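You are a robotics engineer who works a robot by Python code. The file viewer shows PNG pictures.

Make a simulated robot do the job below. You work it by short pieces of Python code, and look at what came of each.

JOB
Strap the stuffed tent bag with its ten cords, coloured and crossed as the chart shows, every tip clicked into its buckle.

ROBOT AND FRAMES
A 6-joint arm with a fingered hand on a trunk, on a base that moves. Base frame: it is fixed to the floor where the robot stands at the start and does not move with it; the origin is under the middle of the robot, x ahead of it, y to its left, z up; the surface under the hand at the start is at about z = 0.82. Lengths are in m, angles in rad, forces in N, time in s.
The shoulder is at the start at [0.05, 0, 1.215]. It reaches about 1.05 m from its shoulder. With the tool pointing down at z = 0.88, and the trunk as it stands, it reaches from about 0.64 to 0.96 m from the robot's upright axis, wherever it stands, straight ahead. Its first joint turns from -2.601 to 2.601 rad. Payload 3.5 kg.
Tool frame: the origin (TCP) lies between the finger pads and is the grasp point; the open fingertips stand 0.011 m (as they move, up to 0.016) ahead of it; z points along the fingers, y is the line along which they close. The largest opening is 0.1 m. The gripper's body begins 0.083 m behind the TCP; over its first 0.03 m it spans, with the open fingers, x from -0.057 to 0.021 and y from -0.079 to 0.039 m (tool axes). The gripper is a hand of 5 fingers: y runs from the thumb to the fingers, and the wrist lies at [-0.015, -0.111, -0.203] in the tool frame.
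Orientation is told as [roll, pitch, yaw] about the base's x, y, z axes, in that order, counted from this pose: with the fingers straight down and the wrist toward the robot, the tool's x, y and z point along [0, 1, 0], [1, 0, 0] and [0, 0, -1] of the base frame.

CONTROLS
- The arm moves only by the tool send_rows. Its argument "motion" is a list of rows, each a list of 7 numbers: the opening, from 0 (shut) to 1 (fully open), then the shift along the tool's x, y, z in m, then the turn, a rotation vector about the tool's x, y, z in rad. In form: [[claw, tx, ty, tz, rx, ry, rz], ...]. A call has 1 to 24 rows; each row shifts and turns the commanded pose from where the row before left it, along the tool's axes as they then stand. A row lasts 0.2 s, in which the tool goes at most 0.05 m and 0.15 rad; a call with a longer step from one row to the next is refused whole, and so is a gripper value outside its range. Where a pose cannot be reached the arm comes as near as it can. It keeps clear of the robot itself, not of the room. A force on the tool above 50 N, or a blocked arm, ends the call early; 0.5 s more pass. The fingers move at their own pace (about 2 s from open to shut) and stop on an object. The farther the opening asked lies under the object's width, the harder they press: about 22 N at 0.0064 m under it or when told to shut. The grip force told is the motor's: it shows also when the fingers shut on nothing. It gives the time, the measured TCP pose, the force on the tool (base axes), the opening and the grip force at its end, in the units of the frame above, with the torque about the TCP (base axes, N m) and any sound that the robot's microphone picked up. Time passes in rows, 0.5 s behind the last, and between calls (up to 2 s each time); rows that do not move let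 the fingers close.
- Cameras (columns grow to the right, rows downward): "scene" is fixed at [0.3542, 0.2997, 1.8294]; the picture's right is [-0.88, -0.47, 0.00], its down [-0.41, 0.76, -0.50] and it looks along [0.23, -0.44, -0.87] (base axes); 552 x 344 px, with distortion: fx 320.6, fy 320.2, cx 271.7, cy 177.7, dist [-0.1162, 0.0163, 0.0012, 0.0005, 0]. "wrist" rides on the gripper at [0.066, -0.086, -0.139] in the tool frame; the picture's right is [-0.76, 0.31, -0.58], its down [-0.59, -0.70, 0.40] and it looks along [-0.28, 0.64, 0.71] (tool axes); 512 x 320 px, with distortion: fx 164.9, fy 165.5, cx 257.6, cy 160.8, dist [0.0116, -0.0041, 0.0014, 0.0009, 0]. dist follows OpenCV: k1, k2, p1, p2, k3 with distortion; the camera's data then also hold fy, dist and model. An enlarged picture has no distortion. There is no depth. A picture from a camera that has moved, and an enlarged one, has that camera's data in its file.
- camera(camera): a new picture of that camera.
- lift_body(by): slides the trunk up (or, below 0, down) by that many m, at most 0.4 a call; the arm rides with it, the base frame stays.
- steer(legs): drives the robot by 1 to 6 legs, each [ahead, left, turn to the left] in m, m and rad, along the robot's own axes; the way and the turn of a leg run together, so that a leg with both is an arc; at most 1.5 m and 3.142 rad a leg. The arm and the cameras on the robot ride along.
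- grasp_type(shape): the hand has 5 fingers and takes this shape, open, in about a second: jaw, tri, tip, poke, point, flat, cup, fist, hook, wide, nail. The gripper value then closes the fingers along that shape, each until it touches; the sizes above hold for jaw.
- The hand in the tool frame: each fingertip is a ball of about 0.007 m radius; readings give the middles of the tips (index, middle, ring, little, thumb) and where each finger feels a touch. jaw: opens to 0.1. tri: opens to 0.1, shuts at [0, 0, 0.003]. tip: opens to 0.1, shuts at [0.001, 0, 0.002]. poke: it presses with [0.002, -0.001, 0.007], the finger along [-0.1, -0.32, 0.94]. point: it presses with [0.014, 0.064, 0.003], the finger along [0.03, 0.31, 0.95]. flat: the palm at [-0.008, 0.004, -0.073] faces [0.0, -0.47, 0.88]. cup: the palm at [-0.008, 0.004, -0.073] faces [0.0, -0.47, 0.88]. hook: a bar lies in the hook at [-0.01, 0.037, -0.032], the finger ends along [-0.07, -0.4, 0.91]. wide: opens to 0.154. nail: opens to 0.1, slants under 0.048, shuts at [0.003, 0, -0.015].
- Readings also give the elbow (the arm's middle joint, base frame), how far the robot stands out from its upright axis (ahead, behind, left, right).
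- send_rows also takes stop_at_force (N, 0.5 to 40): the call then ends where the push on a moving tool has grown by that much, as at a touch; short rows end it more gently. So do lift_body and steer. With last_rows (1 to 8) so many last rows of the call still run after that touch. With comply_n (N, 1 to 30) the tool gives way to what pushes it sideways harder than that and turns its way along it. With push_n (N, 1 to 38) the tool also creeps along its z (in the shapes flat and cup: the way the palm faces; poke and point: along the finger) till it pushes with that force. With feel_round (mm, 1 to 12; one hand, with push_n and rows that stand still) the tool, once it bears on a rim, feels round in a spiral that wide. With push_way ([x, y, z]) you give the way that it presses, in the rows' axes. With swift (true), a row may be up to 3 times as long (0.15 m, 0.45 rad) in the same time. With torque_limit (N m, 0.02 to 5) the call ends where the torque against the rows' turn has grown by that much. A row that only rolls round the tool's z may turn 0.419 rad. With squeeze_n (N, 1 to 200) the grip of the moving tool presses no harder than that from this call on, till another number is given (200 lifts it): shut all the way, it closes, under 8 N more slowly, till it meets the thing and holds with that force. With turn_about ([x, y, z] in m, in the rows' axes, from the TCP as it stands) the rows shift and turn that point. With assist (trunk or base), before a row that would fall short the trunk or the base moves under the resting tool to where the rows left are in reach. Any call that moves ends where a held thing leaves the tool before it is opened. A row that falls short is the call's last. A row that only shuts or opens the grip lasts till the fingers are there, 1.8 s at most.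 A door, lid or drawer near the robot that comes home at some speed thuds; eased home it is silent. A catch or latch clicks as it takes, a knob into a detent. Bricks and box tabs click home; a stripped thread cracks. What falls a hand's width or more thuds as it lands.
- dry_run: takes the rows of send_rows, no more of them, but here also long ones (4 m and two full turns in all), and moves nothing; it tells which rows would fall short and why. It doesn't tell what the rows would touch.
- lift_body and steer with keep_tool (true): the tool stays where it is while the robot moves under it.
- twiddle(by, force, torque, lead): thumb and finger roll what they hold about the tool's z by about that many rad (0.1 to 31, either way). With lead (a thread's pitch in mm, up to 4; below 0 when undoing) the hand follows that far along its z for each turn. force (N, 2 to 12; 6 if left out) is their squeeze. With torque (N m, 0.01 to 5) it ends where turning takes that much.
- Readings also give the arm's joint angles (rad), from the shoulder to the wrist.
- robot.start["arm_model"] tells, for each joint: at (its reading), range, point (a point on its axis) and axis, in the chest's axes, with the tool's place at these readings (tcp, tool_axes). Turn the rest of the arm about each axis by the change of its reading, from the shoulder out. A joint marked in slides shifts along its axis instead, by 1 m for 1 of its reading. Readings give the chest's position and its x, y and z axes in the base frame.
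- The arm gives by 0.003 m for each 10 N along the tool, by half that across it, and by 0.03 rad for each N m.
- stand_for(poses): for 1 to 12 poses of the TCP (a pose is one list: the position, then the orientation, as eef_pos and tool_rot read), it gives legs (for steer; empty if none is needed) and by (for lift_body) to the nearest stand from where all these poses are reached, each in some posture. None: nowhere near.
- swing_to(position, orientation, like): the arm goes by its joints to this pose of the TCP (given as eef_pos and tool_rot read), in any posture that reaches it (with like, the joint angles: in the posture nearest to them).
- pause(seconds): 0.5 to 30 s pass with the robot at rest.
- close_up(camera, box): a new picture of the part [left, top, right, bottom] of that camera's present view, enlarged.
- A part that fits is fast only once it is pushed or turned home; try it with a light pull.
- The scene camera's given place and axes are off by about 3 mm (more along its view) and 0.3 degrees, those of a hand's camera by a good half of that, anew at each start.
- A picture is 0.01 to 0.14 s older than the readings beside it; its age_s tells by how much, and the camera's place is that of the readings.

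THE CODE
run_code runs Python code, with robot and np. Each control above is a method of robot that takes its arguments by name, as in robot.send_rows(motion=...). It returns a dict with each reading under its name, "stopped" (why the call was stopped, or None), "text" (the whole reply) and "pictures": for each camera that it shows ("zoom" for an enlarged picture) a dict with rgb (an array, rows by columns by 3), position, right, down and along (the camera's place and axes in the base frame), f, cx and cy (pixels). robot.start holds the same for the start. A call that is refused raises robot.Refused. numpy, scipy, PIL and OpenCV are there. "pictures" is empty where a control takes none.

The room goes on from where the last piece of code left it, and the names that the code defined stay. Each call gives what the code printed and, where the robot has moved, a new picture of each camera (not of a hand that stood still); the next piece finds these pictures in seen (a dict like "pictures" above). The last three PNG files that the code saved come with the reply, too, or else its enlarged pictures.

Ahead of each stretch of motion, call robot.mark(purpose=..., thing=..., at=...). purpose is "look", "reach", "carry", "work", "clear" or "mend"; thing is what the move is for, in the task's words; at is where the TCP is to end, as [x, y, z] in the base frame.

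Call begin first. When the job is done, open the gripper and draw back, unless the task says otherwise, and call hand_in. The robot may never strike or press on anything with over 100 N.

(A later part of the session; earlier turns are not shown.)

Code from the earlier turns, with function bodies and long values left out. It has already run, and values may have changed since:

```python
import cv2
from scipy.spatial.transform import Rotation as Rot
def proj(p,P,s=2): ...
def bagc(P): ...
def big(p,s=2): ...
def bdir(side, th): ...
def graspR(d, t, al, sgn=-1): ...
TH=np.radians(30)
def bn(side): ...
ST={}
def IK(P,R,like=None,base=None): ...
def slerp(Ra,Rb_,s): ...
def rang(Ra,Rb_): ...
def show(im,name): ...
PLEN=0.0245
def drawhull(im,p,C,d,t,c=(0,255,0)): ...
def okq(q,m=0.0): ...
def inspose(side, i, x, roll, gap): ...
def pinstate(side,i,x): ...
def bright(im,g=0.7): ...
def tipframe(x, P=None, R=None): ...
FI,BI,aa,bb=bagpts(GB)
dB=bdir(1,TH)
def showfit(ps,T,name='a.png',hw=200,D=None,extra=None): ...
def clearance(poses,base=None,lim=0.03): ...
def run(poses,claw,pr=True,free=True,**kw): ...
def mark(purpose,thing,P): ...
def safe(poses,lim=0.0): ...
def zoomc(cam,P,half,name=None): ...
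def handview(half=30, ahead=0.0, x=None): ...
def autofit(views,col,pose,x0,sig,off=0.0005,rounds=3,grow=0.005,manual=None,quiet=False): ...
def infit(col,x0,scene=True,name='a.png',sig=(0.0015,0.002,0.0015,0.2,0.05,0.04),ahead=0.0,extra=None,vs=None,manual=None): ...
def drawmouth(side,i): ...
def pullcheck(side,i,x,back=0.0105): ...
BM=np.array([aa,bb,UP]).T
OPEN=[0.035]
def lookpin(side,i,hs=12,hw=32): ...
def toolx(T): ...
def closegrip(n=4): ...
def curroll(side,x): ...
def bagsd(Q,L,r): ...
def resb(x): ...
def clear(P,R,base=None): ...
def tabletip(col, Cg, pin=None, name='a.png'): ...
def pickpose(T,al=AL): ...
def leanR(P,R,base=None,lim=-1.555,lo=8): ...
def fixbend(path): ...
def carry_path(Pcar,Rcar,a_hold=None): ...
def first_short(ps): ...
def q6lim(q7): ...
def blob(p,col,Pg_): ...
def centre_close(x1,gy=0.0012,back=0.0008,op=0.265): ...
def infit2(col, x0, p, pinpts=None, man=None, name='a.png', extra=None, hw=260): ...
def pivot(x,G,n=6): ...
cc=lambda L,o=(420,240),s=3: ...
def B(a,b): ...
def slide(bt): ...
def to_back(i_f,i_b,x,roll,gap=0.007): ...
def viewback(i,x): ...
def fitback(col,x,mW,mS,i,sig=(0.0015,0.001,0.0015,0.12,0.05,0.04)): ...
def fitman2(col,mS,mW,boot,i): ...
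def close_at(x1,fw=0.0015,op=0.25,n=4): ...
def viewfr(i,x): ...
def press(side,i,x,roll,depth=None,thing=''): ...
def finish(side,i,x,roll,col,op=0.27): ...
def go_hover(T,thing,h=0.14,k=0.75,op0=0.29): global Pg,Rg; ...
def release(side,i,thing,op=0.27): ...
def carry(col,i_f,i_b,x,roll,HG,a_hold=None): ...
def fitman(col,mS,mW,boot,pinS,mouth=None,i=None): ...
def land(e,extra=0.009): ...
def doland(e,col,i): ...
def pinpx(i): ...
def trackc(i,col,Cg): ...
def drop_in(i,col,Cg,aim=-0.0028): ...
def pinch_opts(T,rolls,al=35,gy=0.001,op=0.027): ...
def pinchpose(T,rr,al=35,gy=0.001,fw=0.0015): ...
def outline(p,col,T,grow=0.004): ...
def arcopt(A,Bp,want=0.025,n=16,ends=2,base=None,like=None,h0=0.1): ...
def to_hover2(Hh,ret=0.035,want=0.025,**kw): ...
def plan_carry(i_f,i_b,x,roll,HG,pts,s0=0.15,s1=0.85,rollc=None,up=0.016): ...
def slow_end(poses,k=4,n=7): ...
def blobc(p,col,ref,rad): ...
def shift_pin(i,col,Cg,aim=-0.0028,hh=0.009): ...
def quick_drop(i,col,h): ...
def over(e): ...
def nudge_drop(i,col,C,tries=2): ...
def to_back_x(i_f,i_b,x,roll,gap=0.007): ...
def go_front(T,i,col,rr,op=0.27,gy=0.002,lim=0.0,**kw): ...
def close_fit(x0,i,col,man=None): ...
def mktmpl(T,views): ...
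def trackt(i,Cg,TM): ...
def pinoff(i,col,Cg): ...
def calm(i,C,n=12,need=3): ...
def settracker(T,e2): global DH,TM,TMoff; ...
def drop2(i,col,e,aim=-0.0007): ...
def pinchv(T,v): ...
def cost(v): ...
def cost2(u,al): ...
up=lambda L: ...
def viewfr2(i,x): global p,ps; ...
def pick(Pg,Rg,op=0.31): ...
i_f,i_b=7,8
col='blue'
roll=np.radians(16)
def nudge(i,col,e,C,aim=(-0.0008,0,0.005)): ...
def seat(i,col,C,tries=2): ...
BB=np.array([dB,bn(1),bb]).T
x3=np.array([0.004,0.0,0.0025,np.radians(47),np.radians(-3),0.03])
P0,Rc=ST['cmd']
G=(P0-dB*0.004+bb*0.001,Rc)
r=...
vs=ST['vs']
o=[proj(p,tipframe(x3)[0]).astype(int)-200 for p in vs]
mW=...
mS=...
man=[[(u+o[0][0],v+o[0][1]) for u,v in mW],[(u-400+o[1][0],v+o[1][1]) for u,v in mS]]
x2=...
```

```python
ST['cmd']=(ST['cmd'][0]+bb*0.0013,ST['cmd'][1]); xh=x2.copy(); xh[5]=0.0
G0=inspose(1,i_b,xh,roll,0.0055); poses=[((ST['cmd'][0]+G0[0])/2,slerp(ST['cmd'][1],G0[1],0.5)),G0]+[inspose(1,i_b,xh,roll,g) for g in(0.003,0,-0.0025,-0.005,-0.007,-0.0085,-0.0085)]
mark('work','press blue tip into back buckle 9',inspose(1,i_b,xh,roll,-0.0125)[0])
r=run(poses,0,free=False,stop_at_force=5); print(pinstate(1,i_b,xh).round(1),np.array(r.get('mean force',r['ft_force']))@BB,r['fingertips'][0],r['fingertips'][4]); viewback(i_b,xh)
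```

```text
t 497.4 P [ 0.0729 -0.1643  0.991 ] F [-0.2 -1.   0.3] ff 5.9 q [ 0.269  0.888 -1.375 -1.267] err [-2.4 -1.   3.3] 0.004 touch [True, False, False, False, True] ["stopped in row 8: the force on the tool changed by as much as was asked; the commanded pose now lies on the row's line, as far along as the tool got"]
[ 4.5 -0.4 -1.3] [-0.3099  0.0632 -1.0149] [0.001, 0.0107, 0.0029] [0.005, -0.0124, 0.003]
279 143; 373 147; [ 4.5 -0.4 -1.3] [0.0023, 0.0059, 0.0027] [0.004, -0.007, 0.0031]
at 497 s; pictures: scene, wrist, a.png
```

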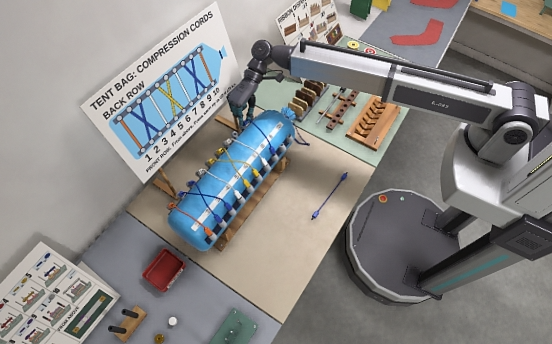

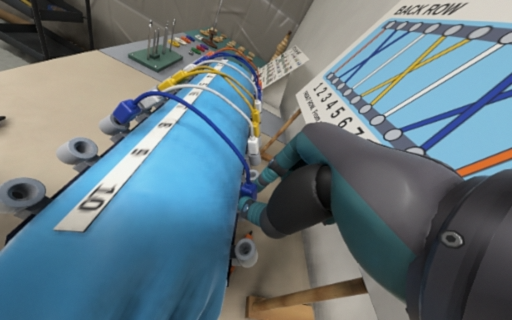

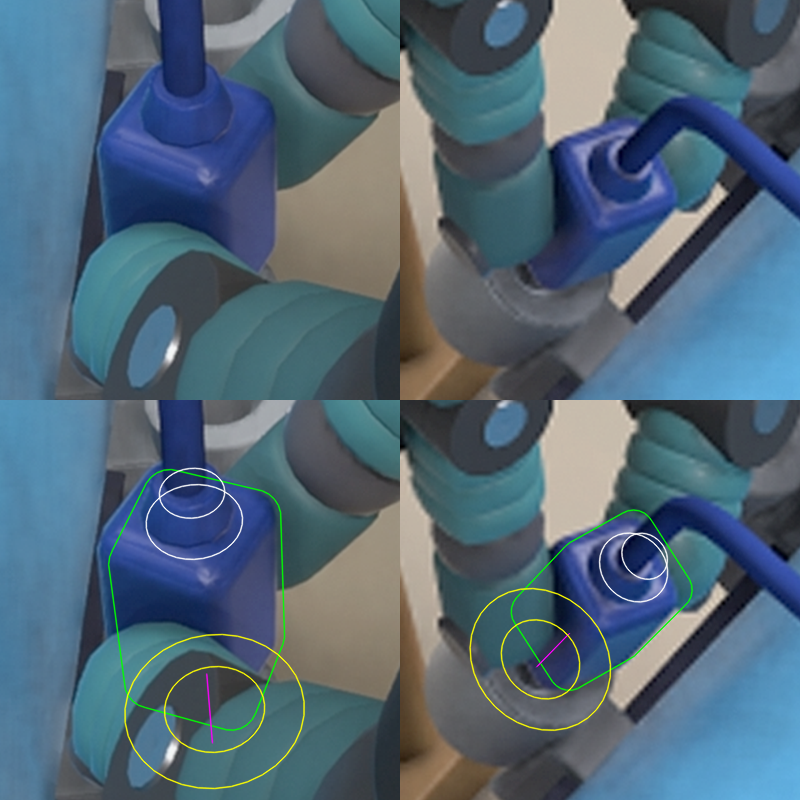

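```python
mark('work','press blue tip into back buckle 9',inspose(1,8,xh,roll,-0.0125)[0])
r=run([ST['cmd']]*4,0,free=False,squeeze_n=200)
print(r['text'])
viewback(8,xh)
```

```text
t 498.3 P [ 0.0735 -0.1625  0.9906] F [ 0.54 -0.37 -0.67] ff 22.0 q [ 0.269  0.888 -1.374 -1.269] err [ 0.7  1.7 -0.4] 0.0 touch [True, False, False, False, True] []
time_s: 498.3
eef_pos: [0.7688, -0.2774, 0.9906]
tool_rot: [0.191, -0.221, 1.276]
ft_force: [2.2, 0.0, -0.7]
mean force: [0.54, -0.37, -0.67]
wrist_torque: [-0.01, 0.0, 0.0]
gripper_width: 0.0068
finger_force: 22.0
shape: tip
fingertips: [[0.001, 0.0107, 0.0029], [-0.0087, -0.0162, -0.0482], [-0.0231, -0.0198, -0.0544], [-0.0321, -0.017, -0.0619], [0.0074, -0.0107, 0.0018]]
touch: [[0.0024, 0.008, 0.0034], -, -, -, [0.0042, -0.0059, 0.0018]]
joint angles: [-0.094, 1.496, 0.0, 0.269, 0.888, -1.374, -1.269]
elbow: [0.6752, -0.4491, 1.1653]
joints allow a turn about the tool's z of: [2.967, -0.524]
trunk travel left (down, up): [-0.71, 0.0]
robot x, y, heading: [-0.0164, -0.5102, -0.004]
stands out: [0.862, 0.345, 0.31, 0.31]
chest position: [-0.0178, -0.5094, 1.215]
chest axes: [[1.0, -0.0002, 0.0001], [0.0002, 1.0, -0.0009], [-0.0001, 0.0009, 1.0]]
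279 143; 362 156; [ 5.1 -0.1  0.5] [0.0024, 0.008, 0.0034] [0.0042, -0.0059, 0.0018]
at 498 s; pictures: scene, wrist, a.png
```

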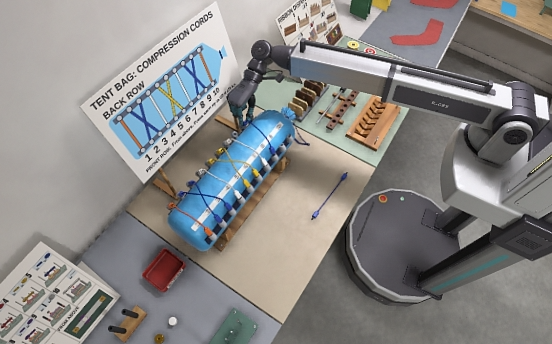

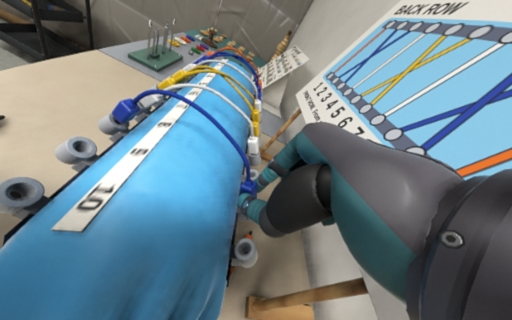

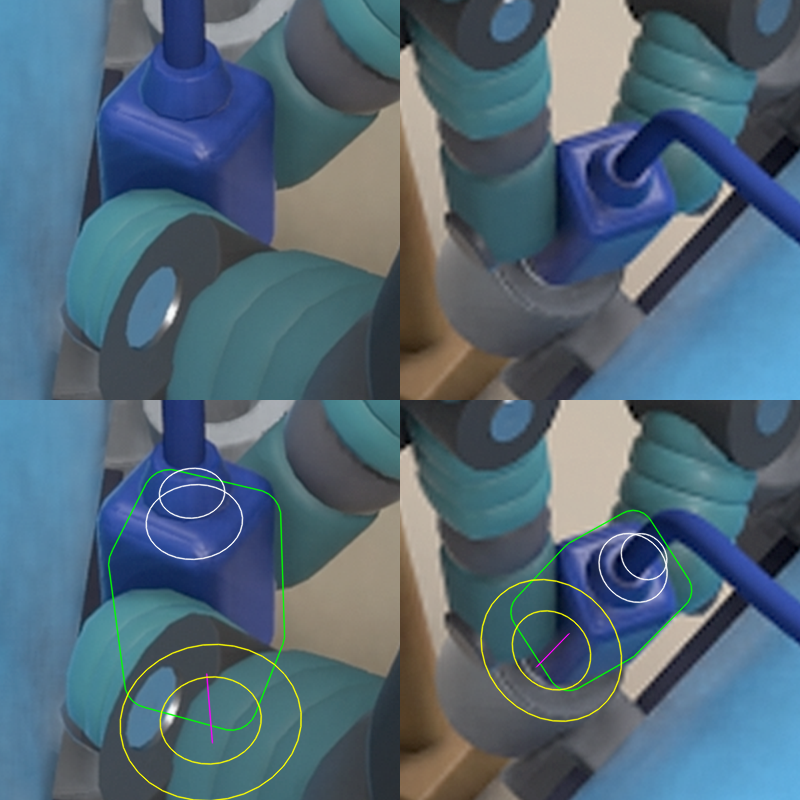

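```python
print(xh, tipframe(xh,np.zeros(3),np.eye(3)))
```

```text
[ 0.0048  0.0007  0.0029  0.8672 -0.0983  0.    ] (array([0.0048, 0.0007, 0.0029]), array([-0.6438, -0.0981,  0.7589]), array([-0.7625, -0.    , -0.647 ]))
at 498 s; pictures: none, as the robot has not moved
```

```python
x1=infit('blue',xh,vs=ST['vs'],sig=(0.003,0.001,0.003,0.2,0.15,0.15),extra=drawmouth(1,8))
print(pinstate(1,8,x1), tipframe(x1)[1]@np.array([dB,bn(1),bb]).T, np.degrees(curroll(1,x1)))
c,d,t=tipframe(x1,np.zeros(3),np.eye(3)); sn=np.cross(d,t)
for nm,k in(('index',0),('thumb',4)):
    print(nm,((np.array(ST['r']['fingertips'][k])-c)@np.array([d,t,sn]).T*1000).round(1),((np.array(ST['r']['touch'][k])-c)@np.array([d,t,sn]).T*1000).round(1))
```

```text
fit rms 1.29 pts [(31, 16), (40, 12)] off [0.  0.  1.5 0.5]
in hand [6.8 1.7 2.7] [ 49.7 -12.9   8.2] pin [-8.7 -3.7 20.9]
[ 3.3713 -2.0958 -1.2307] [ 0.9916 -0.038  -0.1233] 24.101303088897964
index [  1.8   2.9 -10.1] [ 1.9  1.9 -7.2]
thumb [ 1.7  1.9 12.2] [2.7 3.6 6.8]
at 498 s; pictures: a.png
```

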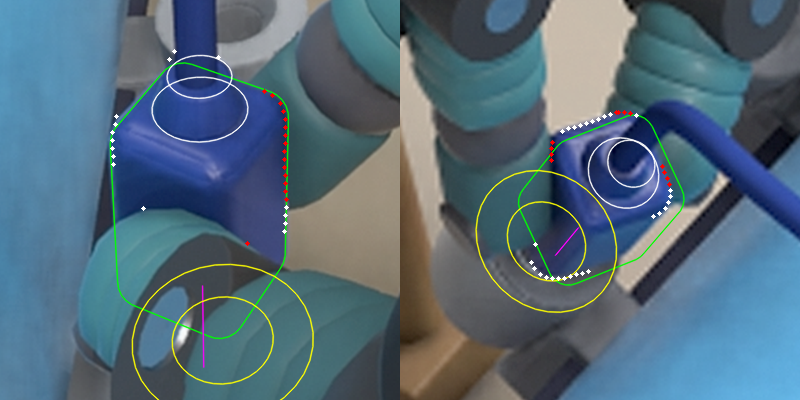

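```python
ps=zoomc('scene',BI[8],24)
im=bright(big(ps),0.8); im2=im.copy()
for i in(6,7,8,9): drawmouth(1,i)(im2,ps)
show(np.hstack([im,im2]),'a.png'); print(im.shape)
```

```text
(694, 1104, 3)
at 498 s; pictures: none, as the robot has not moved
```

View a.png

```text
The path a.png is not an absolute path, it should start with `/`. Maybe you meant /a.png?
```

```python
show(np.hstack([im[:,200:900],im2[:,200:900]]),'c.png')
pw=ST['vs'][0]; iw=bright(big(pw),0.7); show(iw,'b.png')
```

```text
at 498 s; pictures: c.png, b.png
```

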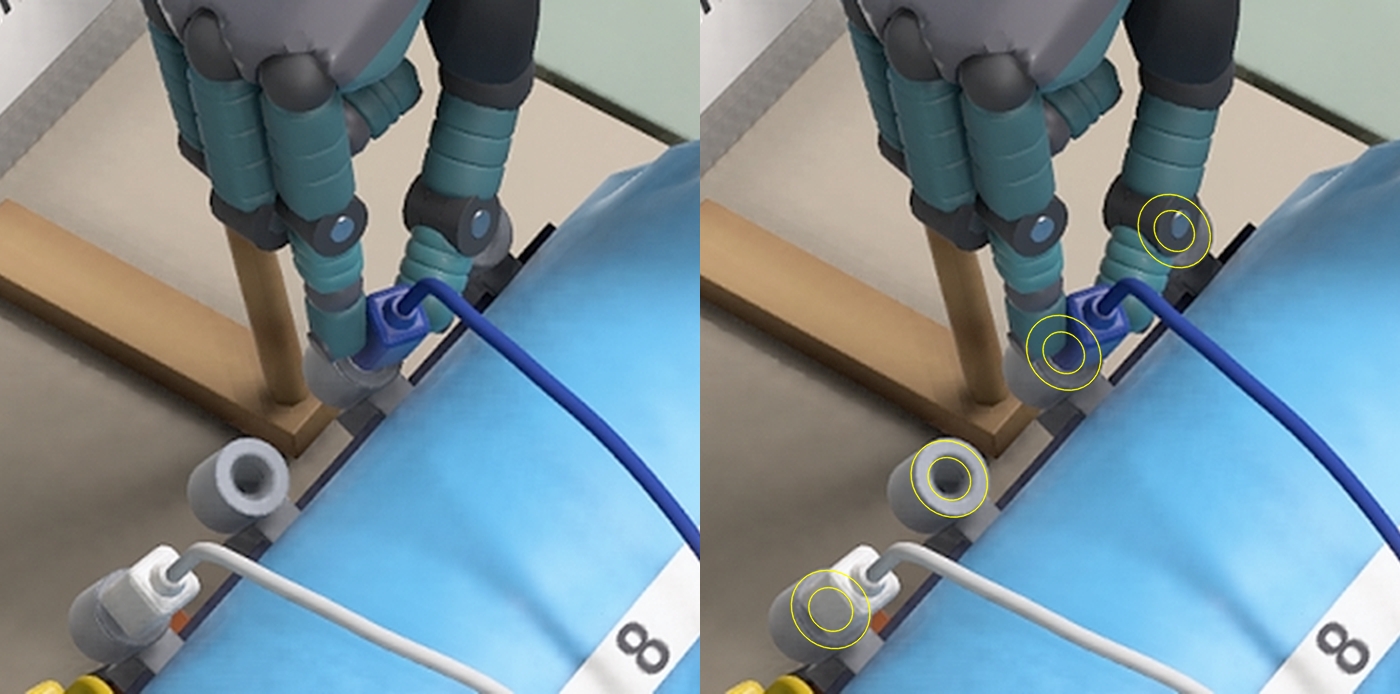

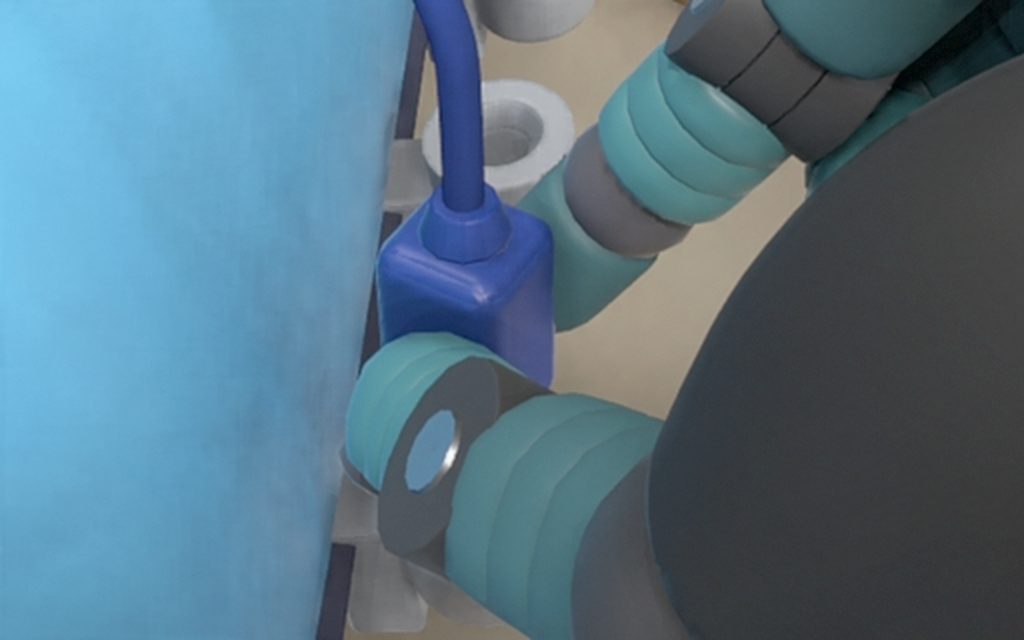

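```python
P0,Rc=ST['cmd']
mark('work','press blue tip into back buckle 9',P0+dB*0.009)
r=run([(P0+dB*s,Rc) for s in(0.003,0.006,0.009,0.012,0.0155,0.0155,0.0155)],0,free=False,stop_at_force=24)
print('pin',pinstate(1,8,xh).round(1),'F',(np.array(r.get('mean force',r['ft_force']))@np.array([dB,bn(1),bb]).T).round(1),r.get('heard'),r['stopped']); print(r['fingertips'][0],r['fingertips'][4],r['touch'])
viewback(8,xh)
```

```text
t 499.9 P [ 0.0793 -0.1629  0.9853] F [-6.08  0.41 17.56] ff 22.3 q [ 0.278  0.895 -1.374 -1.276] err [-1.2  1.6  7.7] 0.01 touch [True, False, False, False, True] []
pin [12.6  2.3  0.4] F [-18.3   3.5  -0.2] None None
[0.001, 0.0107, 0.0029] [0.0112, -0.0081, 0.001] [[0.0028, 0.0088, 0.0005], None, None, None, [0.0089, -0.0038, 0.0015]]
279 143; 356 161; [12.6  2.3  0.4] [0.0028, 0.0088, 0.0005] [0.0089, -0.0038, 0.0015]
at 500 s; pictures: scene, wrist, a.png
```

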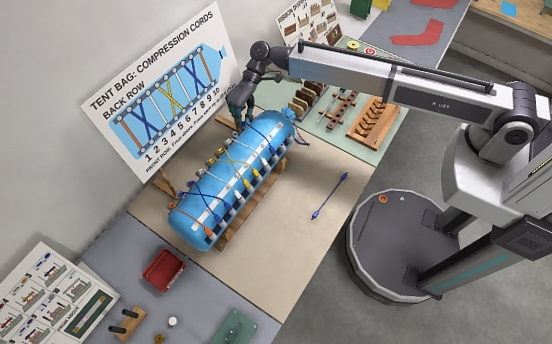

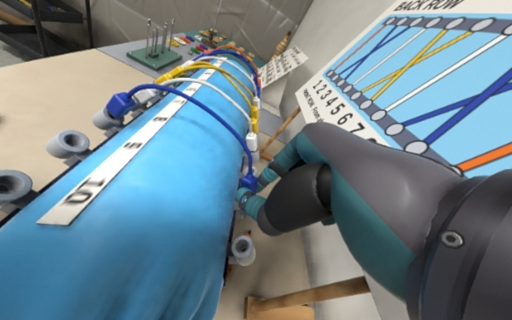

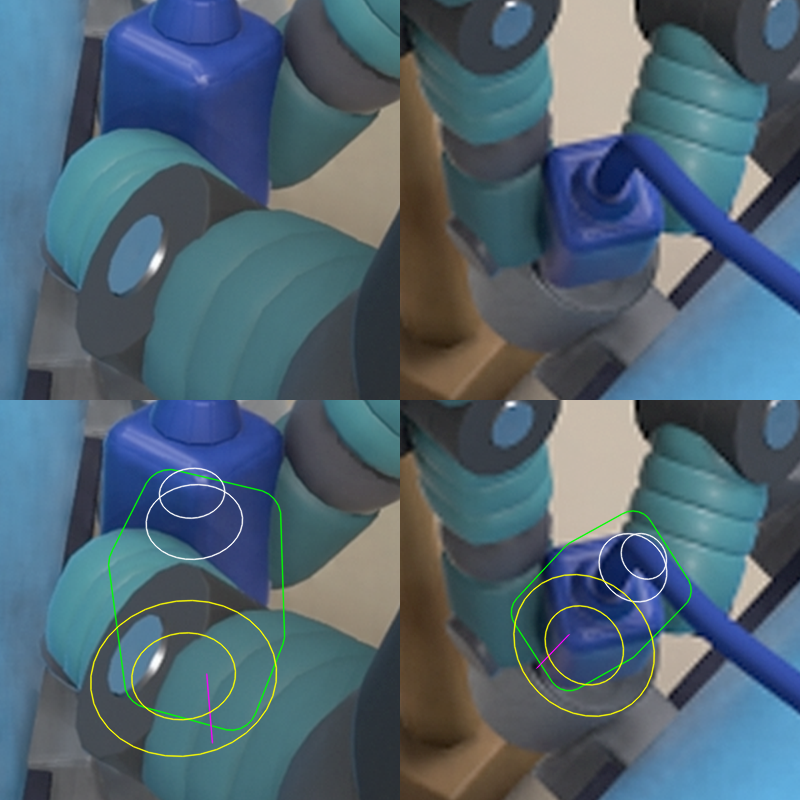

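```python
OPEN[0]=0.027
for al in(50,65,75,85,95):
  for rr in(0,10,20,30):
    t2=Rot.from_rotvec(dB*np.radians(rr)).as_matrix()@bn(1); R=graspR(dB,t2,np.radians(al),-1); C=BI[8]-dB*(PLEN-0.0045); P=C-R@np.array([0.002,0.001,0.003])
    q=IK(P,R); print(al,rr,q.round(2),okq(q),end=' '); clearance([(P,R),(P+dB*0.008,R)],lim=0.015)
```

```text
50 0 [-0.15  1.54  0.    0.3   0.67 -1.53 -1.29] True clear {'bag': (11, 'itip', 1), 'buckle': (7, 'itip', 1)}
50 10 [-0.13  1.52  0.    0.28  0.75 -1.42 -1.22] True clear {'bag': (7, 'ttip', 1), 'buckle': (7, 'itip', 1)}
50 20 [-0.11  1.5   0.    0.25  0.83 -1.31 -1.15] True clear {'bag': (4, 'ttip', 1), 'buckle': (7, 'itip', 1)}
50 30 [-0.09  1.48  0.    0.23  0.91 -1.18 -1.1 ] True clear {'bag': (0, 'ttip', 1), 'buckle': (7, 'itip', 1)}
65 0 [-0.17  1.54  0.    0.25  0.62 -1.32 -1.42] True clear {'bag': (11, 'itip', 1), 'buckle': (8, 'itip', 1)}
65 10 [-0.15  1.53  0.    0.23  0.68 -1.21 -1.33] True clear {'bag': (8, 'ttip', 1), 'buckle': (8, 'itip', 1)}
65 20 [-0.14  1.51  0.    0.21  0.74 -1.09 -1.25] True clear {'bag': (4, 'ttip', 1), 'buckle': (8, 'itip', 1)}
65 30 [-0.14  1.49  0.    0.18  0.79 -0.96 -1.17] True clear {'bag': (1, 'ttip', 1), 'buckle': (8, 'itip', 1)}
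75 0 [-0.18  1.54  0.    0.22  0.6  -1.17 -1.51] True clear {'bag': (12, 'itip', 1), 'buckle': (8, 'itip', 1)}
75 10 [-0.17  1.52  0.    0.2   0.65 -1.06 -1.41] True clear {'bag': (8, 'ttip', 1), 'buckle': (8, 'itip', 1)}
75 20 [-0.17  1.5   0.    0.18  0.68 -0.93 -1.31] True clear {'bag': (4, 'ttip', 1), 'buckle': (8, 'itip', 1)}
75 30 [-0.18  1.48  0.    0.16  0.71 -0.81 -1.2 ] True clear {'bag': (1, 'ttip', 1), 'buckle': (8, 'itip', 1)}
85 0 [-0.2   1.52  0.    0.18  0.6  -1.01 -1.62] True clear {'bag': (12, 'ttip', 1), 'buckle': (8, 'itip', 1)}
85 10 [-0.2   1.51  0.    0.17  0.62 -0.89 -1.5 ] True clear {'bag': (8, 'ttip', 1), 'buckle': (8, 'itip', 1)}
85 20 [-0.2   1.49  0.    0.15  0.63 -0.77 -1.37] True clear {'bag': (4, 'ttip', 1), 'buckle': (8, 'itip', 1)}
85 30 [-0.22  1.47  0.    0.13  0.61 -0.64 -1.21] True clear {'bag': (0, 'tIP', 1), 'buckle': (8, 'itip', 1)}
95 0 [-0.21  1.5   0.    0.15  0.62 -0.84 -1.74] True clear {'bag': (12, 'itip', 1), 'buckle': (8, 'itip', 1)}
95 10 [-0.22  1.48  0.    0.14  0.62 -0.71 -1.59] True clear {'bag': (8, 'tIP', 1), 'buckle': (8, 'itip', 1)}
95 20 [-0.24  1.46  0.    0.13  0.58 -0.59 -1.42] True clear {'bag': (3, 'tIP', 1), 'buckle': (8, 'itip', 1)}
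95 30 [-0.26  1.44  0.    0.11  0.48 -0.46 -1.19] True clear {'bag': (-2, 'tIP', 1), 'buckle': (8, 'itip', 1)}
at 500 s; pictures: none, as the robot has not moved
```

```python
mark('mend','blue tip cocked in back buckle 9',P0+dB*0.005)
r=run([(P0+dB*s,Rc) for s in(0.011,0.007,0.005,0.005,0.005)],0,free=False)
print('pin',pinstate(1,8,xh).round(1),'F',(np.array(r.get('mean force',r['ft_force']))@np.array([dB,bn(1),bb]).T).round(1),r.get('heard'),r['stopped']); print(r['fingertips'][0],r['fingertips'][4],r['touch'])
viewback(8,xh)
```

```text
t 501.0 P [ 0.0765 -0.1625  0.9875] F [0.84 0.76 1.75] ff 21.8 q [ 0.272  0.89  -1.372 -1.272] err [1.2 1.6 0.8] 0.002 touch [True, False, False, False, True] []
pin [9.3 1.  0.5] F [-1.1  1.5  0.8] None None
[0.001, 0.0107, 0.0029] [0.0096, -0.0081, 0.0008] [[0.0019, 0.0101, 0.0031], None, None, None, [0.0078, -0.0037, 0.0005]]
279 143; 371 162; [9.3 1.  0.5] [0.0019, 0.0101, 0.0031] [0.0078, -0.0037, 0.0005]
at 501 s; pictures: scene, wrist, a.png
```

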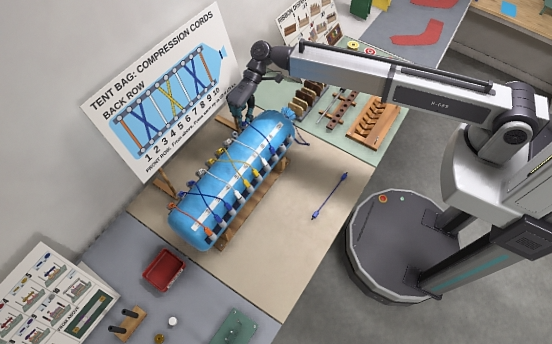

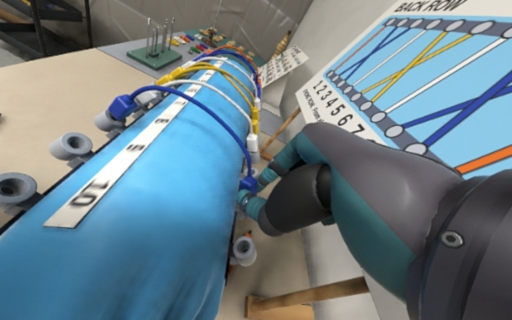

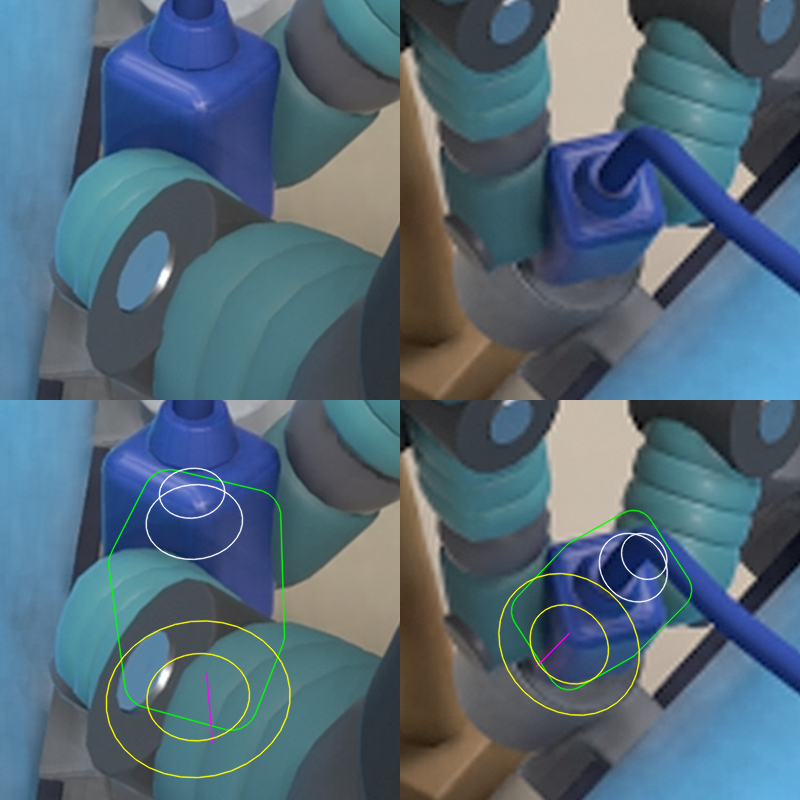

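```python
r=run([ST['cmd']]*3,0,free=False,squeeze_n=4); print(r['fingertips'][0],r['fingertips'][4],r['touch'])
r=run([ST['cmd']]*3,[0.2,0.28,0.28],free=False,squeeze_n=200); print(r['fingertips'][0],r['fingertips'][4],r['touch'])
viewback(8,xh)
```

```text
t 502.1 P [ 0.0743 -0.1633  0.9887] F [-0.2   0.26  2.73] ff 4.3 q [ 0.272  0.888 -1.374 -1.271] err [-1.   1.1  2. ] 0.002 touch [True, False, False, False, True] []
[0.001, 0.0107, 0.0029] [0.0076, -0.0112, 0.0015] [[0.002, 0.0066, 0.0028], None, None, None, [0.0063, -0.0066, 0.0022]]
t 504.2 P [ 0.0759 -0.1636  0.9872] F [-0.3  -0.14  0.7 ] ff 0.1 q [ 0.272  0.89  -1.372 -1.272] err [0.5 0.6 0.5] 0.002 touch [] []
Traceback (most recent call last):
  File "code280", line 2, in <module>
    r=run([ST['cmd']]*3,[0.2,0.28,0.28],free=False,squeeze_n=200); print(r['fingertips'][0],r['fingertips'][4],r['touch'])
                                                                                                               ~^^^^^^^^^
KeyError: 'touch'
at 504 s; pictures: scene, wrist
```

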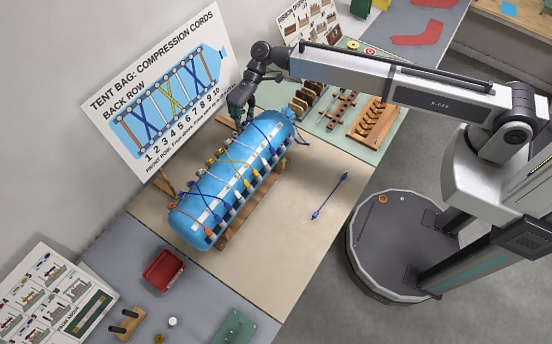

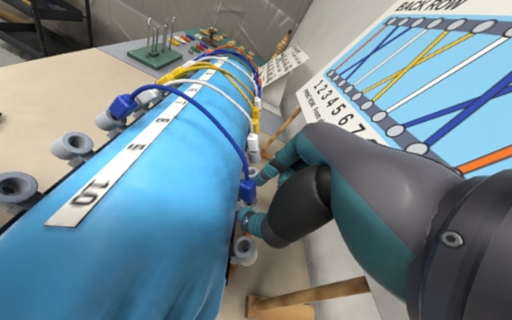

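```python
print(r['fingertips'])
C0=BI[8]-dB*(PLEN-0.005)
vS=zoomc('scene',C0,11); vW=zoomc('wrist',C0+dB*0.004,34)
ims=[]
for p in(vS,vW):
    im=bright(big(p),0.8); im2=im.copy(); drawhull(im2,p,C0,dB,bn(1)); drawmouth(1,8)(im2,p); u,v=proj(p,C0+dB*0.005).astype(int)
    f=lambda im: cv2.copyMakeBorder(im,250,250,250,250,cv2.BORDER_CONSTANT)[v:v+500,u:u+500]; ims.append(np.vstack([f(im),f(im2)])); print(u-250,v-250)
show(np.hstack(ims),'a.png')
```

```text
[[-0.0005, 0.0214, 0.0044], [-0.0099, -0.011, -0.0316], [-0.0237, -0.0164, -0.0414], [-0.0331, -0.0157, -0.0495], [0.0002, -0.0224, 0.0028]]
301 116
260 106
at 504 s; pictures: a.png
```

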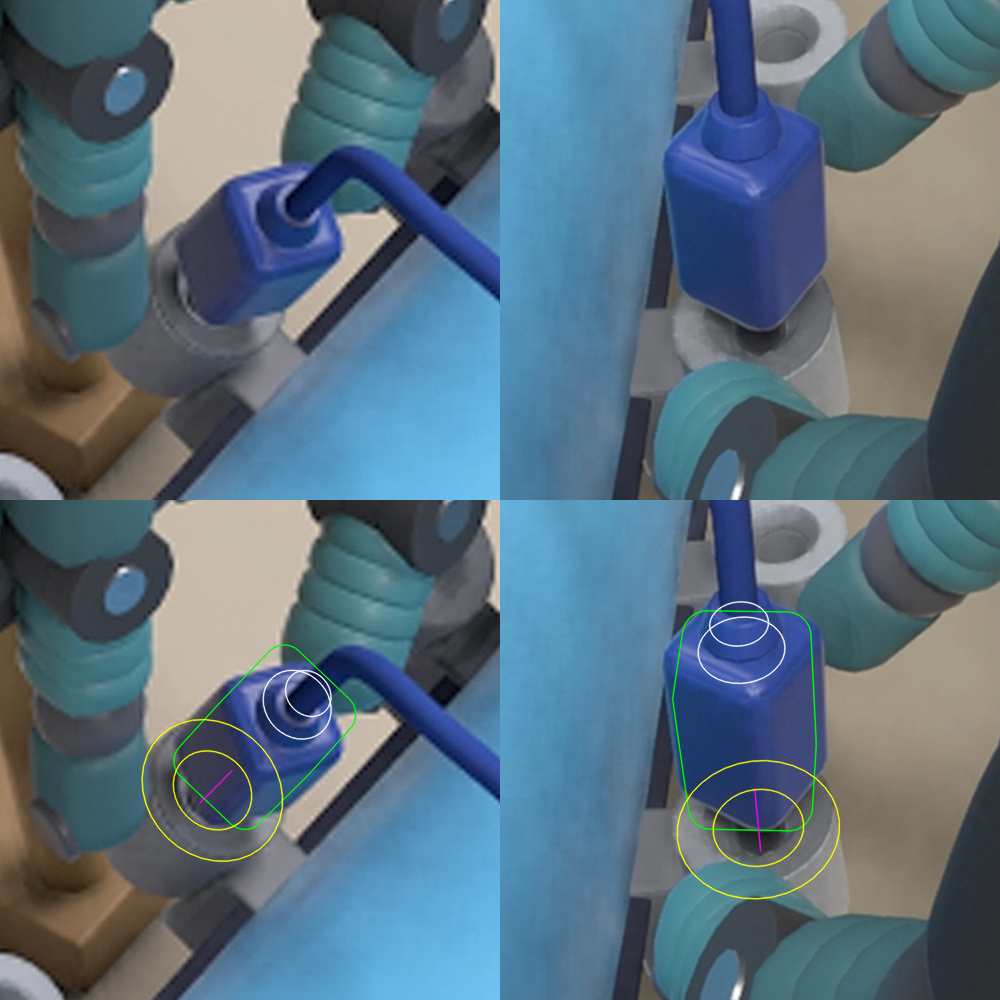

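```python
def posB(i):
    def f(x):
        C=BI[i]+BB@np.array([x[0],x[1],x[2]]) if False else BI[i]+dB*x[0]+bn(1)*x[1]+bb*x[2]
        d=dB+bn(1)*x[3]+bb*x[4]; d/=np.linalg.norm(d); t=bn(1)-d*(bn(1)@d); t/=np.linalg.norm(t)
        return C,d,Rot.from_rotvec(d*x[5]).as_matrix()@t
    return f
mS=[(u+301,v+116) for u,v in[(176,245),(182,228),(200,205),(225,180),(260,166),(285,162),(342,232),(338,258),(305,290),(265,316),(225,325),(205,318),(187,285)]]
mW=[(u-500+260,v+106) for u,v in[(664,160),(667,200),(672,250),(678,280),(700,299),(730,318),(760,332),(785,321),(810,292),(827,262),(826,210),(824,150),(818,120),(790,107),(695,120),(677,138)]]
for r0 in(0.6,-0.6):
    xb=autofit([vW,vS],'blue',posB(8),[-0.0195,0,0,0,0,r0],[0.004,0.003,0.003,0.2,0.2,0.5],off=[0.0006,0.001],manual=[mW,mS],rounds=1)
    T=posB(8)(xb); print(xb[:3]*1000,np.degrees(xb[3:]),'pin',((T[0]+T[1]*PLEN-BI[8])@np.array([dB,bn(1),bb]).T*1000).round(1))
    if r0>0: TB9=T; showfit([vW,vS],T,'a.png',D=ST['D'])
```

```text
fit rms 0.43 pts [(16, 0), (13, 0)] off [-0.   0.  -0.  -0.1]
[-19.9995   0.0802   1.2166] [-0.5722 -3.1343 28.9503] pin [ 4.5 -0.2 -0.1]
fit rms 0.48 pts [(16, 0), (13, 0)] off [-0.   0.  -0.  -0.1]
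[-20.0033   0.0819   1.2135] [ -0.5817  -3.0829 -60.8177] pin [ 4.5 -0.2 -0.1]
at 504 s; pictures: a.png
```

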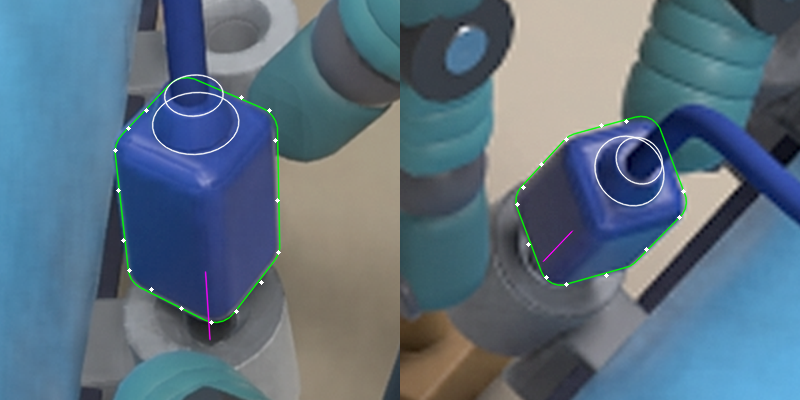

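```python
def steep(T,rr,al=82,gy=0.001,up=0.0015,side=1):
    C,d,t=T; d0=bdir(side,TH); dd=(d+d0)/np.linalg.norm(d+d0); n=bn(side)-dd*(bn(side)@dd); n/=np.linalg.norm(n)
    R=graspR(dd,Rot.from_rotvec(dd*np.radians(rr)).as_matrix()@n,np.radians(al),-1)
    return C-dd*up-R@np.array([0.001,gy,0.003]),R
Pg,Rg=steep(TB9,21); Pc,Rc=ST['cmd']; OPEN[0]=0.028
poses=[(Pc+(Pg-Pc)*min(1,1.5*s),slerp(Rc,Rg,0.5-0.5*np.cos(np.pi*s))) for s in np.linspace(0,1,9)[1:]]
print(bagc(Pc),bagc(Pg),rang(Rc,Rg))
if safe(poses,0.0):
    mark('mend','blue tip standing in back buckle 9',Pg)
    r=run(poses+[poses[-1]],0.28)
    x0=toolx(TB9); print(x0[:3]*1000,np.degrees(x0[3:]),r['fingertips'][0],r['fingertips'][4])
    vS=zoomc('scene',TB9[0],11); vW=handview(34,0.004,x0); showfit([vW,vS],TB9,'a.png',hw=260)
```

```text
[ 0.0754 -0.1643  0.9867] [ 0.067  -0.1611  0.9937] 0.5935093244184159
n 8 bad [] min [ 1.492  0.153  0.597 -1.353 -1.306] max [ 1.508  0.264  0.879 -0.804 -1.275] maxstep 0.11
clear {'bag': (6, 'ttip', 7), 'buckle': (10, 'ttip', 0)}
t 506.1 P [ 0.0667 -0.1599  0.993 ] F [-0.1 -0.3  0.3] ff 0.0 q [ 0.155  0.6   -0.798 -1.288] err [-0.2  1.2 -0.7] 0.008 touch [] []
[0.4047 0.645  4.2602] [81.6768 -1.661   7.783 ] [-0.0005, 0.0214, 0.0044] [0.0002, -0.0224, 0.0028]
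at 506 s; pictures: scene, wrist, a.png
```

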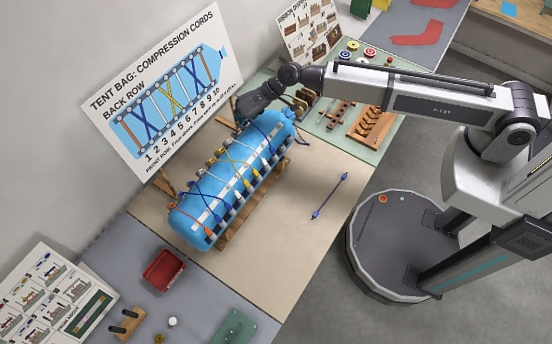

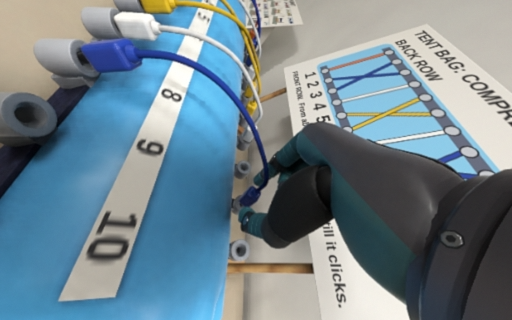

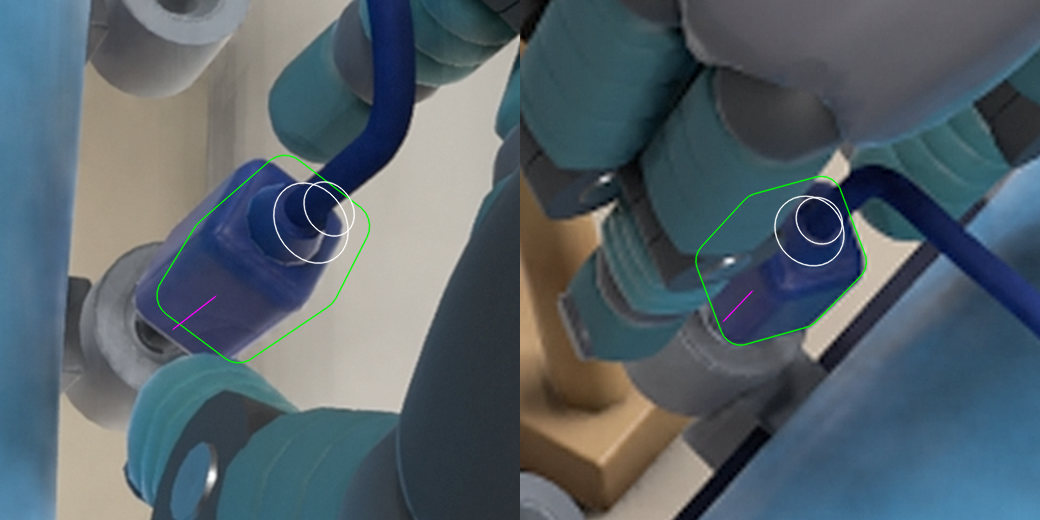

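```python
u0,v0=(proj(vW,TB9[0])).astype(int)-260
mW=[(u+u0,v+v0) for u,v in[(262,159),(240,169),(200,210),(160,257),(137,290),(138,312),(160,333),(185,353),(240,358),(275,330),(305,300),(322,272),(300,170)]]
x1=infit('blue',x0,vs=[vW],sig=(0.002,0.002,0.002,0.02,0.02,0.03),manual=[mW],extra=drawmouth(1,8))
print((x1-x0)[:3]*1000, ST['R']@(x1-x0)[:3]@BM*1000, pinstate(1,8,x1))
```

```text
fit rms 0.76 pts [(13, 0)] off [ 0. -0.]
in hand [ 1.9 -0.4  6.4] [80.5 -2.   8.2] pin [-2.1 -1.3 30.6]
[ 1.4983 -1.0501  2.1548] [-0.8235 -0.3847 -2.6767] [ 6.3496 -1.7978 -0.8344]
at 506 s; pictures: a.png
```

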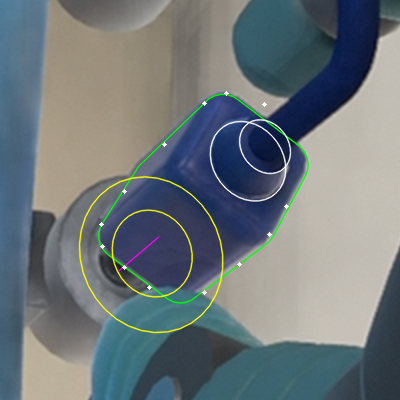

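```python
dl=np.array([0.001,-0.0009,0.001]); Pc,Rc=ST['cmd']; G=(Pc+Rc@dl,Rc); x2=x1.copy(); x2[:3]-=dl
r=run([G,G],[0.24,0.18]); r=closegrip(); print(r['fingertips'][0],r['fingertips'][4],(np.array(r['mean force'])@np.array([dB,bn(1),bb]).T).round(1))
t=r['touch']; x2[1]=(t[0][1]+t[4][1])/2; x2[5]=0.03
vW=handview(34,0.004,x2); x3=infit('blue',x2,vs=[vW],sig=(0.002,0.0006,0.002,0.06,0.12,0.1),extra=drawmouth(1,8)); print(pinstate(1,8,x3),np.degrees(curroll(1,x3)),tipframe(x3)[1]@np.array([dB,bn(1),bb]).T)
show(bright(big(vW),0.7),'b.png')
```

```text
t 506.9 P [ 0.0647 -0.1602  0.9923] F [0.5 0.2 0.5] ff 0.0 q [ 0.154  0.602 -0.796 -1.29 ] err [-1.3  1.   0.3] 0.005 touch [] []
t 509.2 P [ 0.0648 -0.1604  0.9922] F [ 0.19 -0.3  -0.03] ff 22.0 q [ 0.154  0.6   -0.796 -1.29 ] err [-0.7  0.4  0.1] 0.003 touch [True, False, False, False, True] []
touch ([0.0027, 0.0058, 0.0021], [-0.001, -0.0082, 0.0026])
[0.0011, 0.0101, 0.0028] [-0.0001, -0.0132, 0.0016] [ 0.1  0.2 -0.3]
fit rms 1.64 pts [(43, 7)] off [-0.  0.]
in hand [ 1.  -0.8  3.9] [79.9 -2.8  3.1] pin [-3.3 -2.  28. ]
[ 4.0188 -3.0653 -1.739 ] 24.395838851700567 [ 0.9966  0.0118 -0.0815]
at 509 s; pictures: scene, wrist, a.png, b.png
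```

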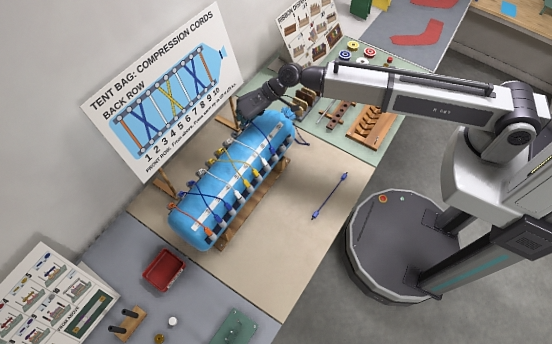

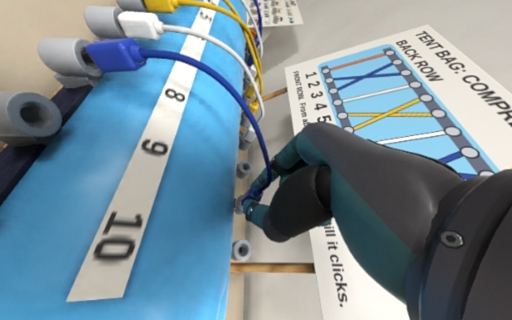

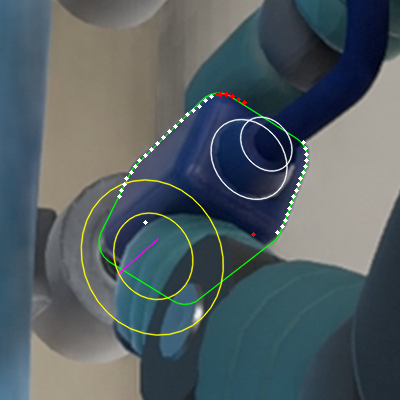

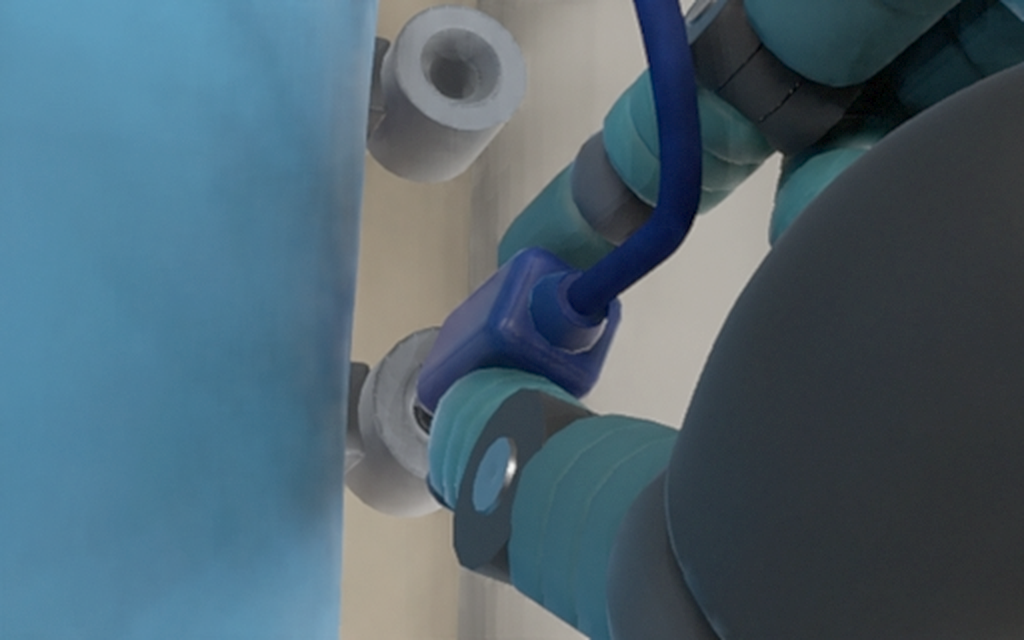

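```python
def presshere(side,i,x,col,travel=0.0165,frac=0.8,guard=26):
    d0=bdir(side,TH); C,d,t=tipframe(x); P0,Rc=ST['cmd']; C,d,t=tipframe(x,P0,Rc); E=C+d*PLEN
    w=np.cross(d,d0); Q=Rot.from_rotvec(w*frac).as_matrix(); P1=E+Q@(P0-E); R1=Q@Rc
    mark('work','press %s tip into %s buckle %d'%(col,'back' if side>0 else 'front',i+1),P1+d0*0.008)
    ss=[0.0]+list(np.arange(0.003,travel-0.001,0.0033))+[travel]*3
    r=run([(P1+d0*s,R1) for s in ss],0,free=False,stop_at_force=guard)
    print('pin',pinstate(side,i,x).round(1),'F',(np.array(r.get('mean force',r['ft_force']))@np.array([d0,bn(side),bb]).T).round(1),r.get('heard'),r['stopped'],r['fingertips'][0],r['fingertips'][4]); return r
r=presshere(1,8,x3,'blue')
vW=handview(34,0.004,x3); im=bright(big(vW),0.7); drawhull(im,vW,*tipframe(x3)); show(im,'a.png')
```

```text
t 511.0 P [ 0.0691 -0.1616  0.985 ] F [-12.     1.15  15.46] ff 21.5 q [ 0.164  0.719 -0.822 -1.388] err [-4.8  1.5  7. ] 0.005 touch [True, False, False, False, True] ['heard: snap']
pin [12.5 -3.2 -1.1] F [-19.4  -2.7  -0. ] snap None [0.0011, 0.0101, 0.0028] [-0.0002, -0.0118, 0.0022]
at 511 s; pictures: scene, wrist, a.png
```

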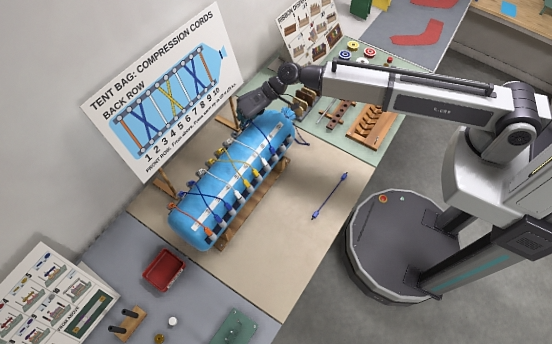

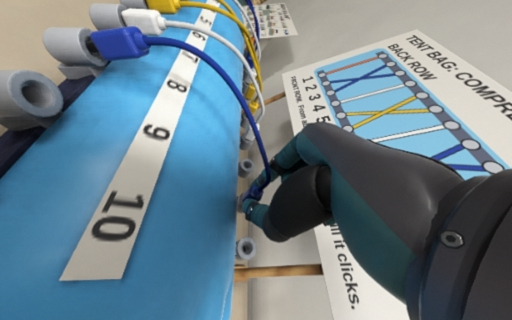

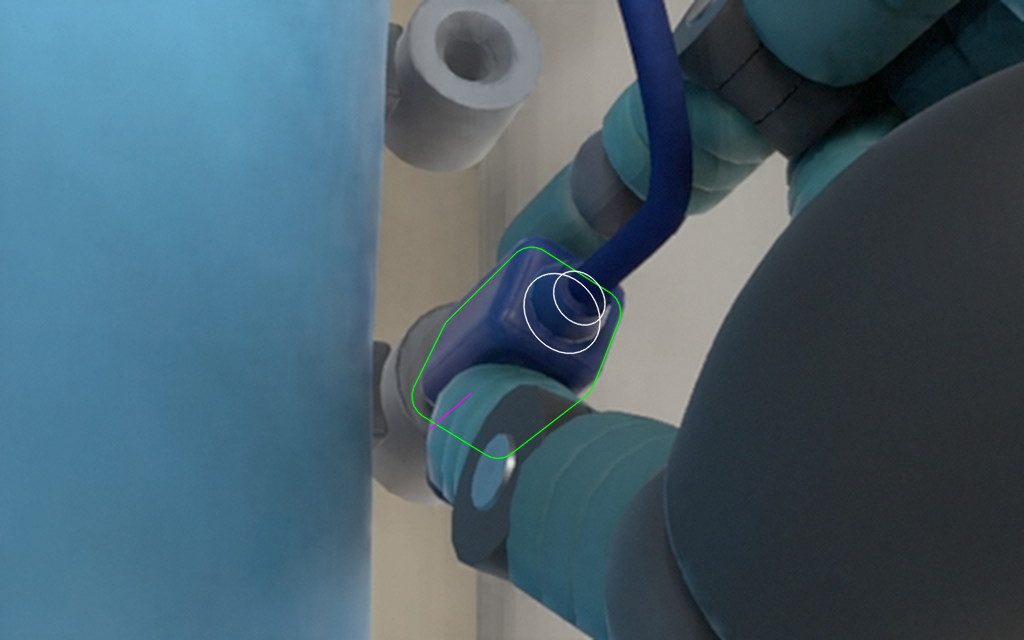

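```python
f=pullcheck(1,8,x3,0.0118)
if f>1.5:
    release(1,8,'blue',0.28)
    Ts,Tw=lookpin(-1,7,hs=14,hw=60)
```

```text
pull: pin [10.1 -2.1 -1.3] F [-1.1 -2.2 -0.4] None
at 512 s; pictures: scene, wrist
```

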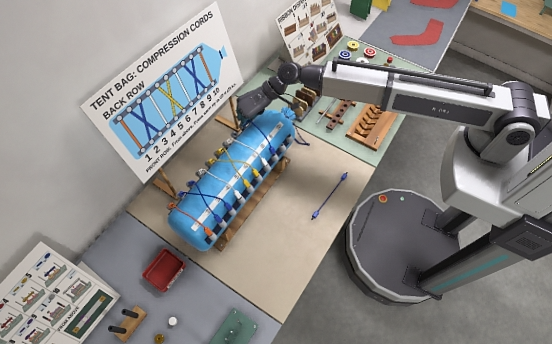

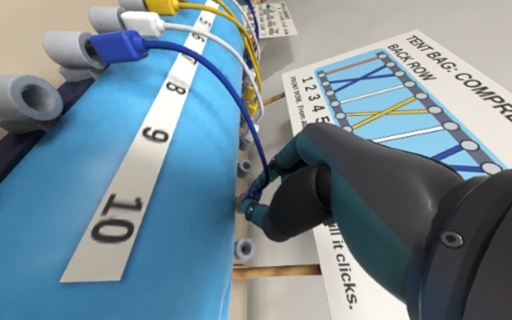

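```python
P0,Rc=ST['cmd']
r=run([(P0-dB*s,Rc) for s in(0.002,0.0035,0.0035,0.0035)],0,free=False); Fm=np.array(r['mean force'])@np.array([dB,bn(1),bb]).T
print('pull',Fm.round(1),pinstate(1,8,x3).round(1),r.get('heard'))
if Fm[0]>1.5:
    release(1,8,'blue',0.28)
    Ts,Tw=lookpin(-1,7,hs=14,hw=60)
```

```text
t 513.0 P [ 0.0692 -0.1615  0.9889] F [ 2.41 -0.46 -3.23] ff 22.0 q [ 0.157  0.707 -0.824 -1.375] err [ 3.   0.8 -2.4] 0.006 touch [True, False, False, False, True] []
pull [ 4.   0.5 -0.2] [ 9.2 -1.2 -1.1] None
t 514.7 P [ 0.0673 -0.1617  0.992 ] F [ 0.5   0.08 -2.13] ff 0.0 q [ 0.157  0.705 -0.826 -1.372] err [1.  0.8 0.7] 0.007 touch [] []
at 515 s; pictures: scene, wrist, a.png
```

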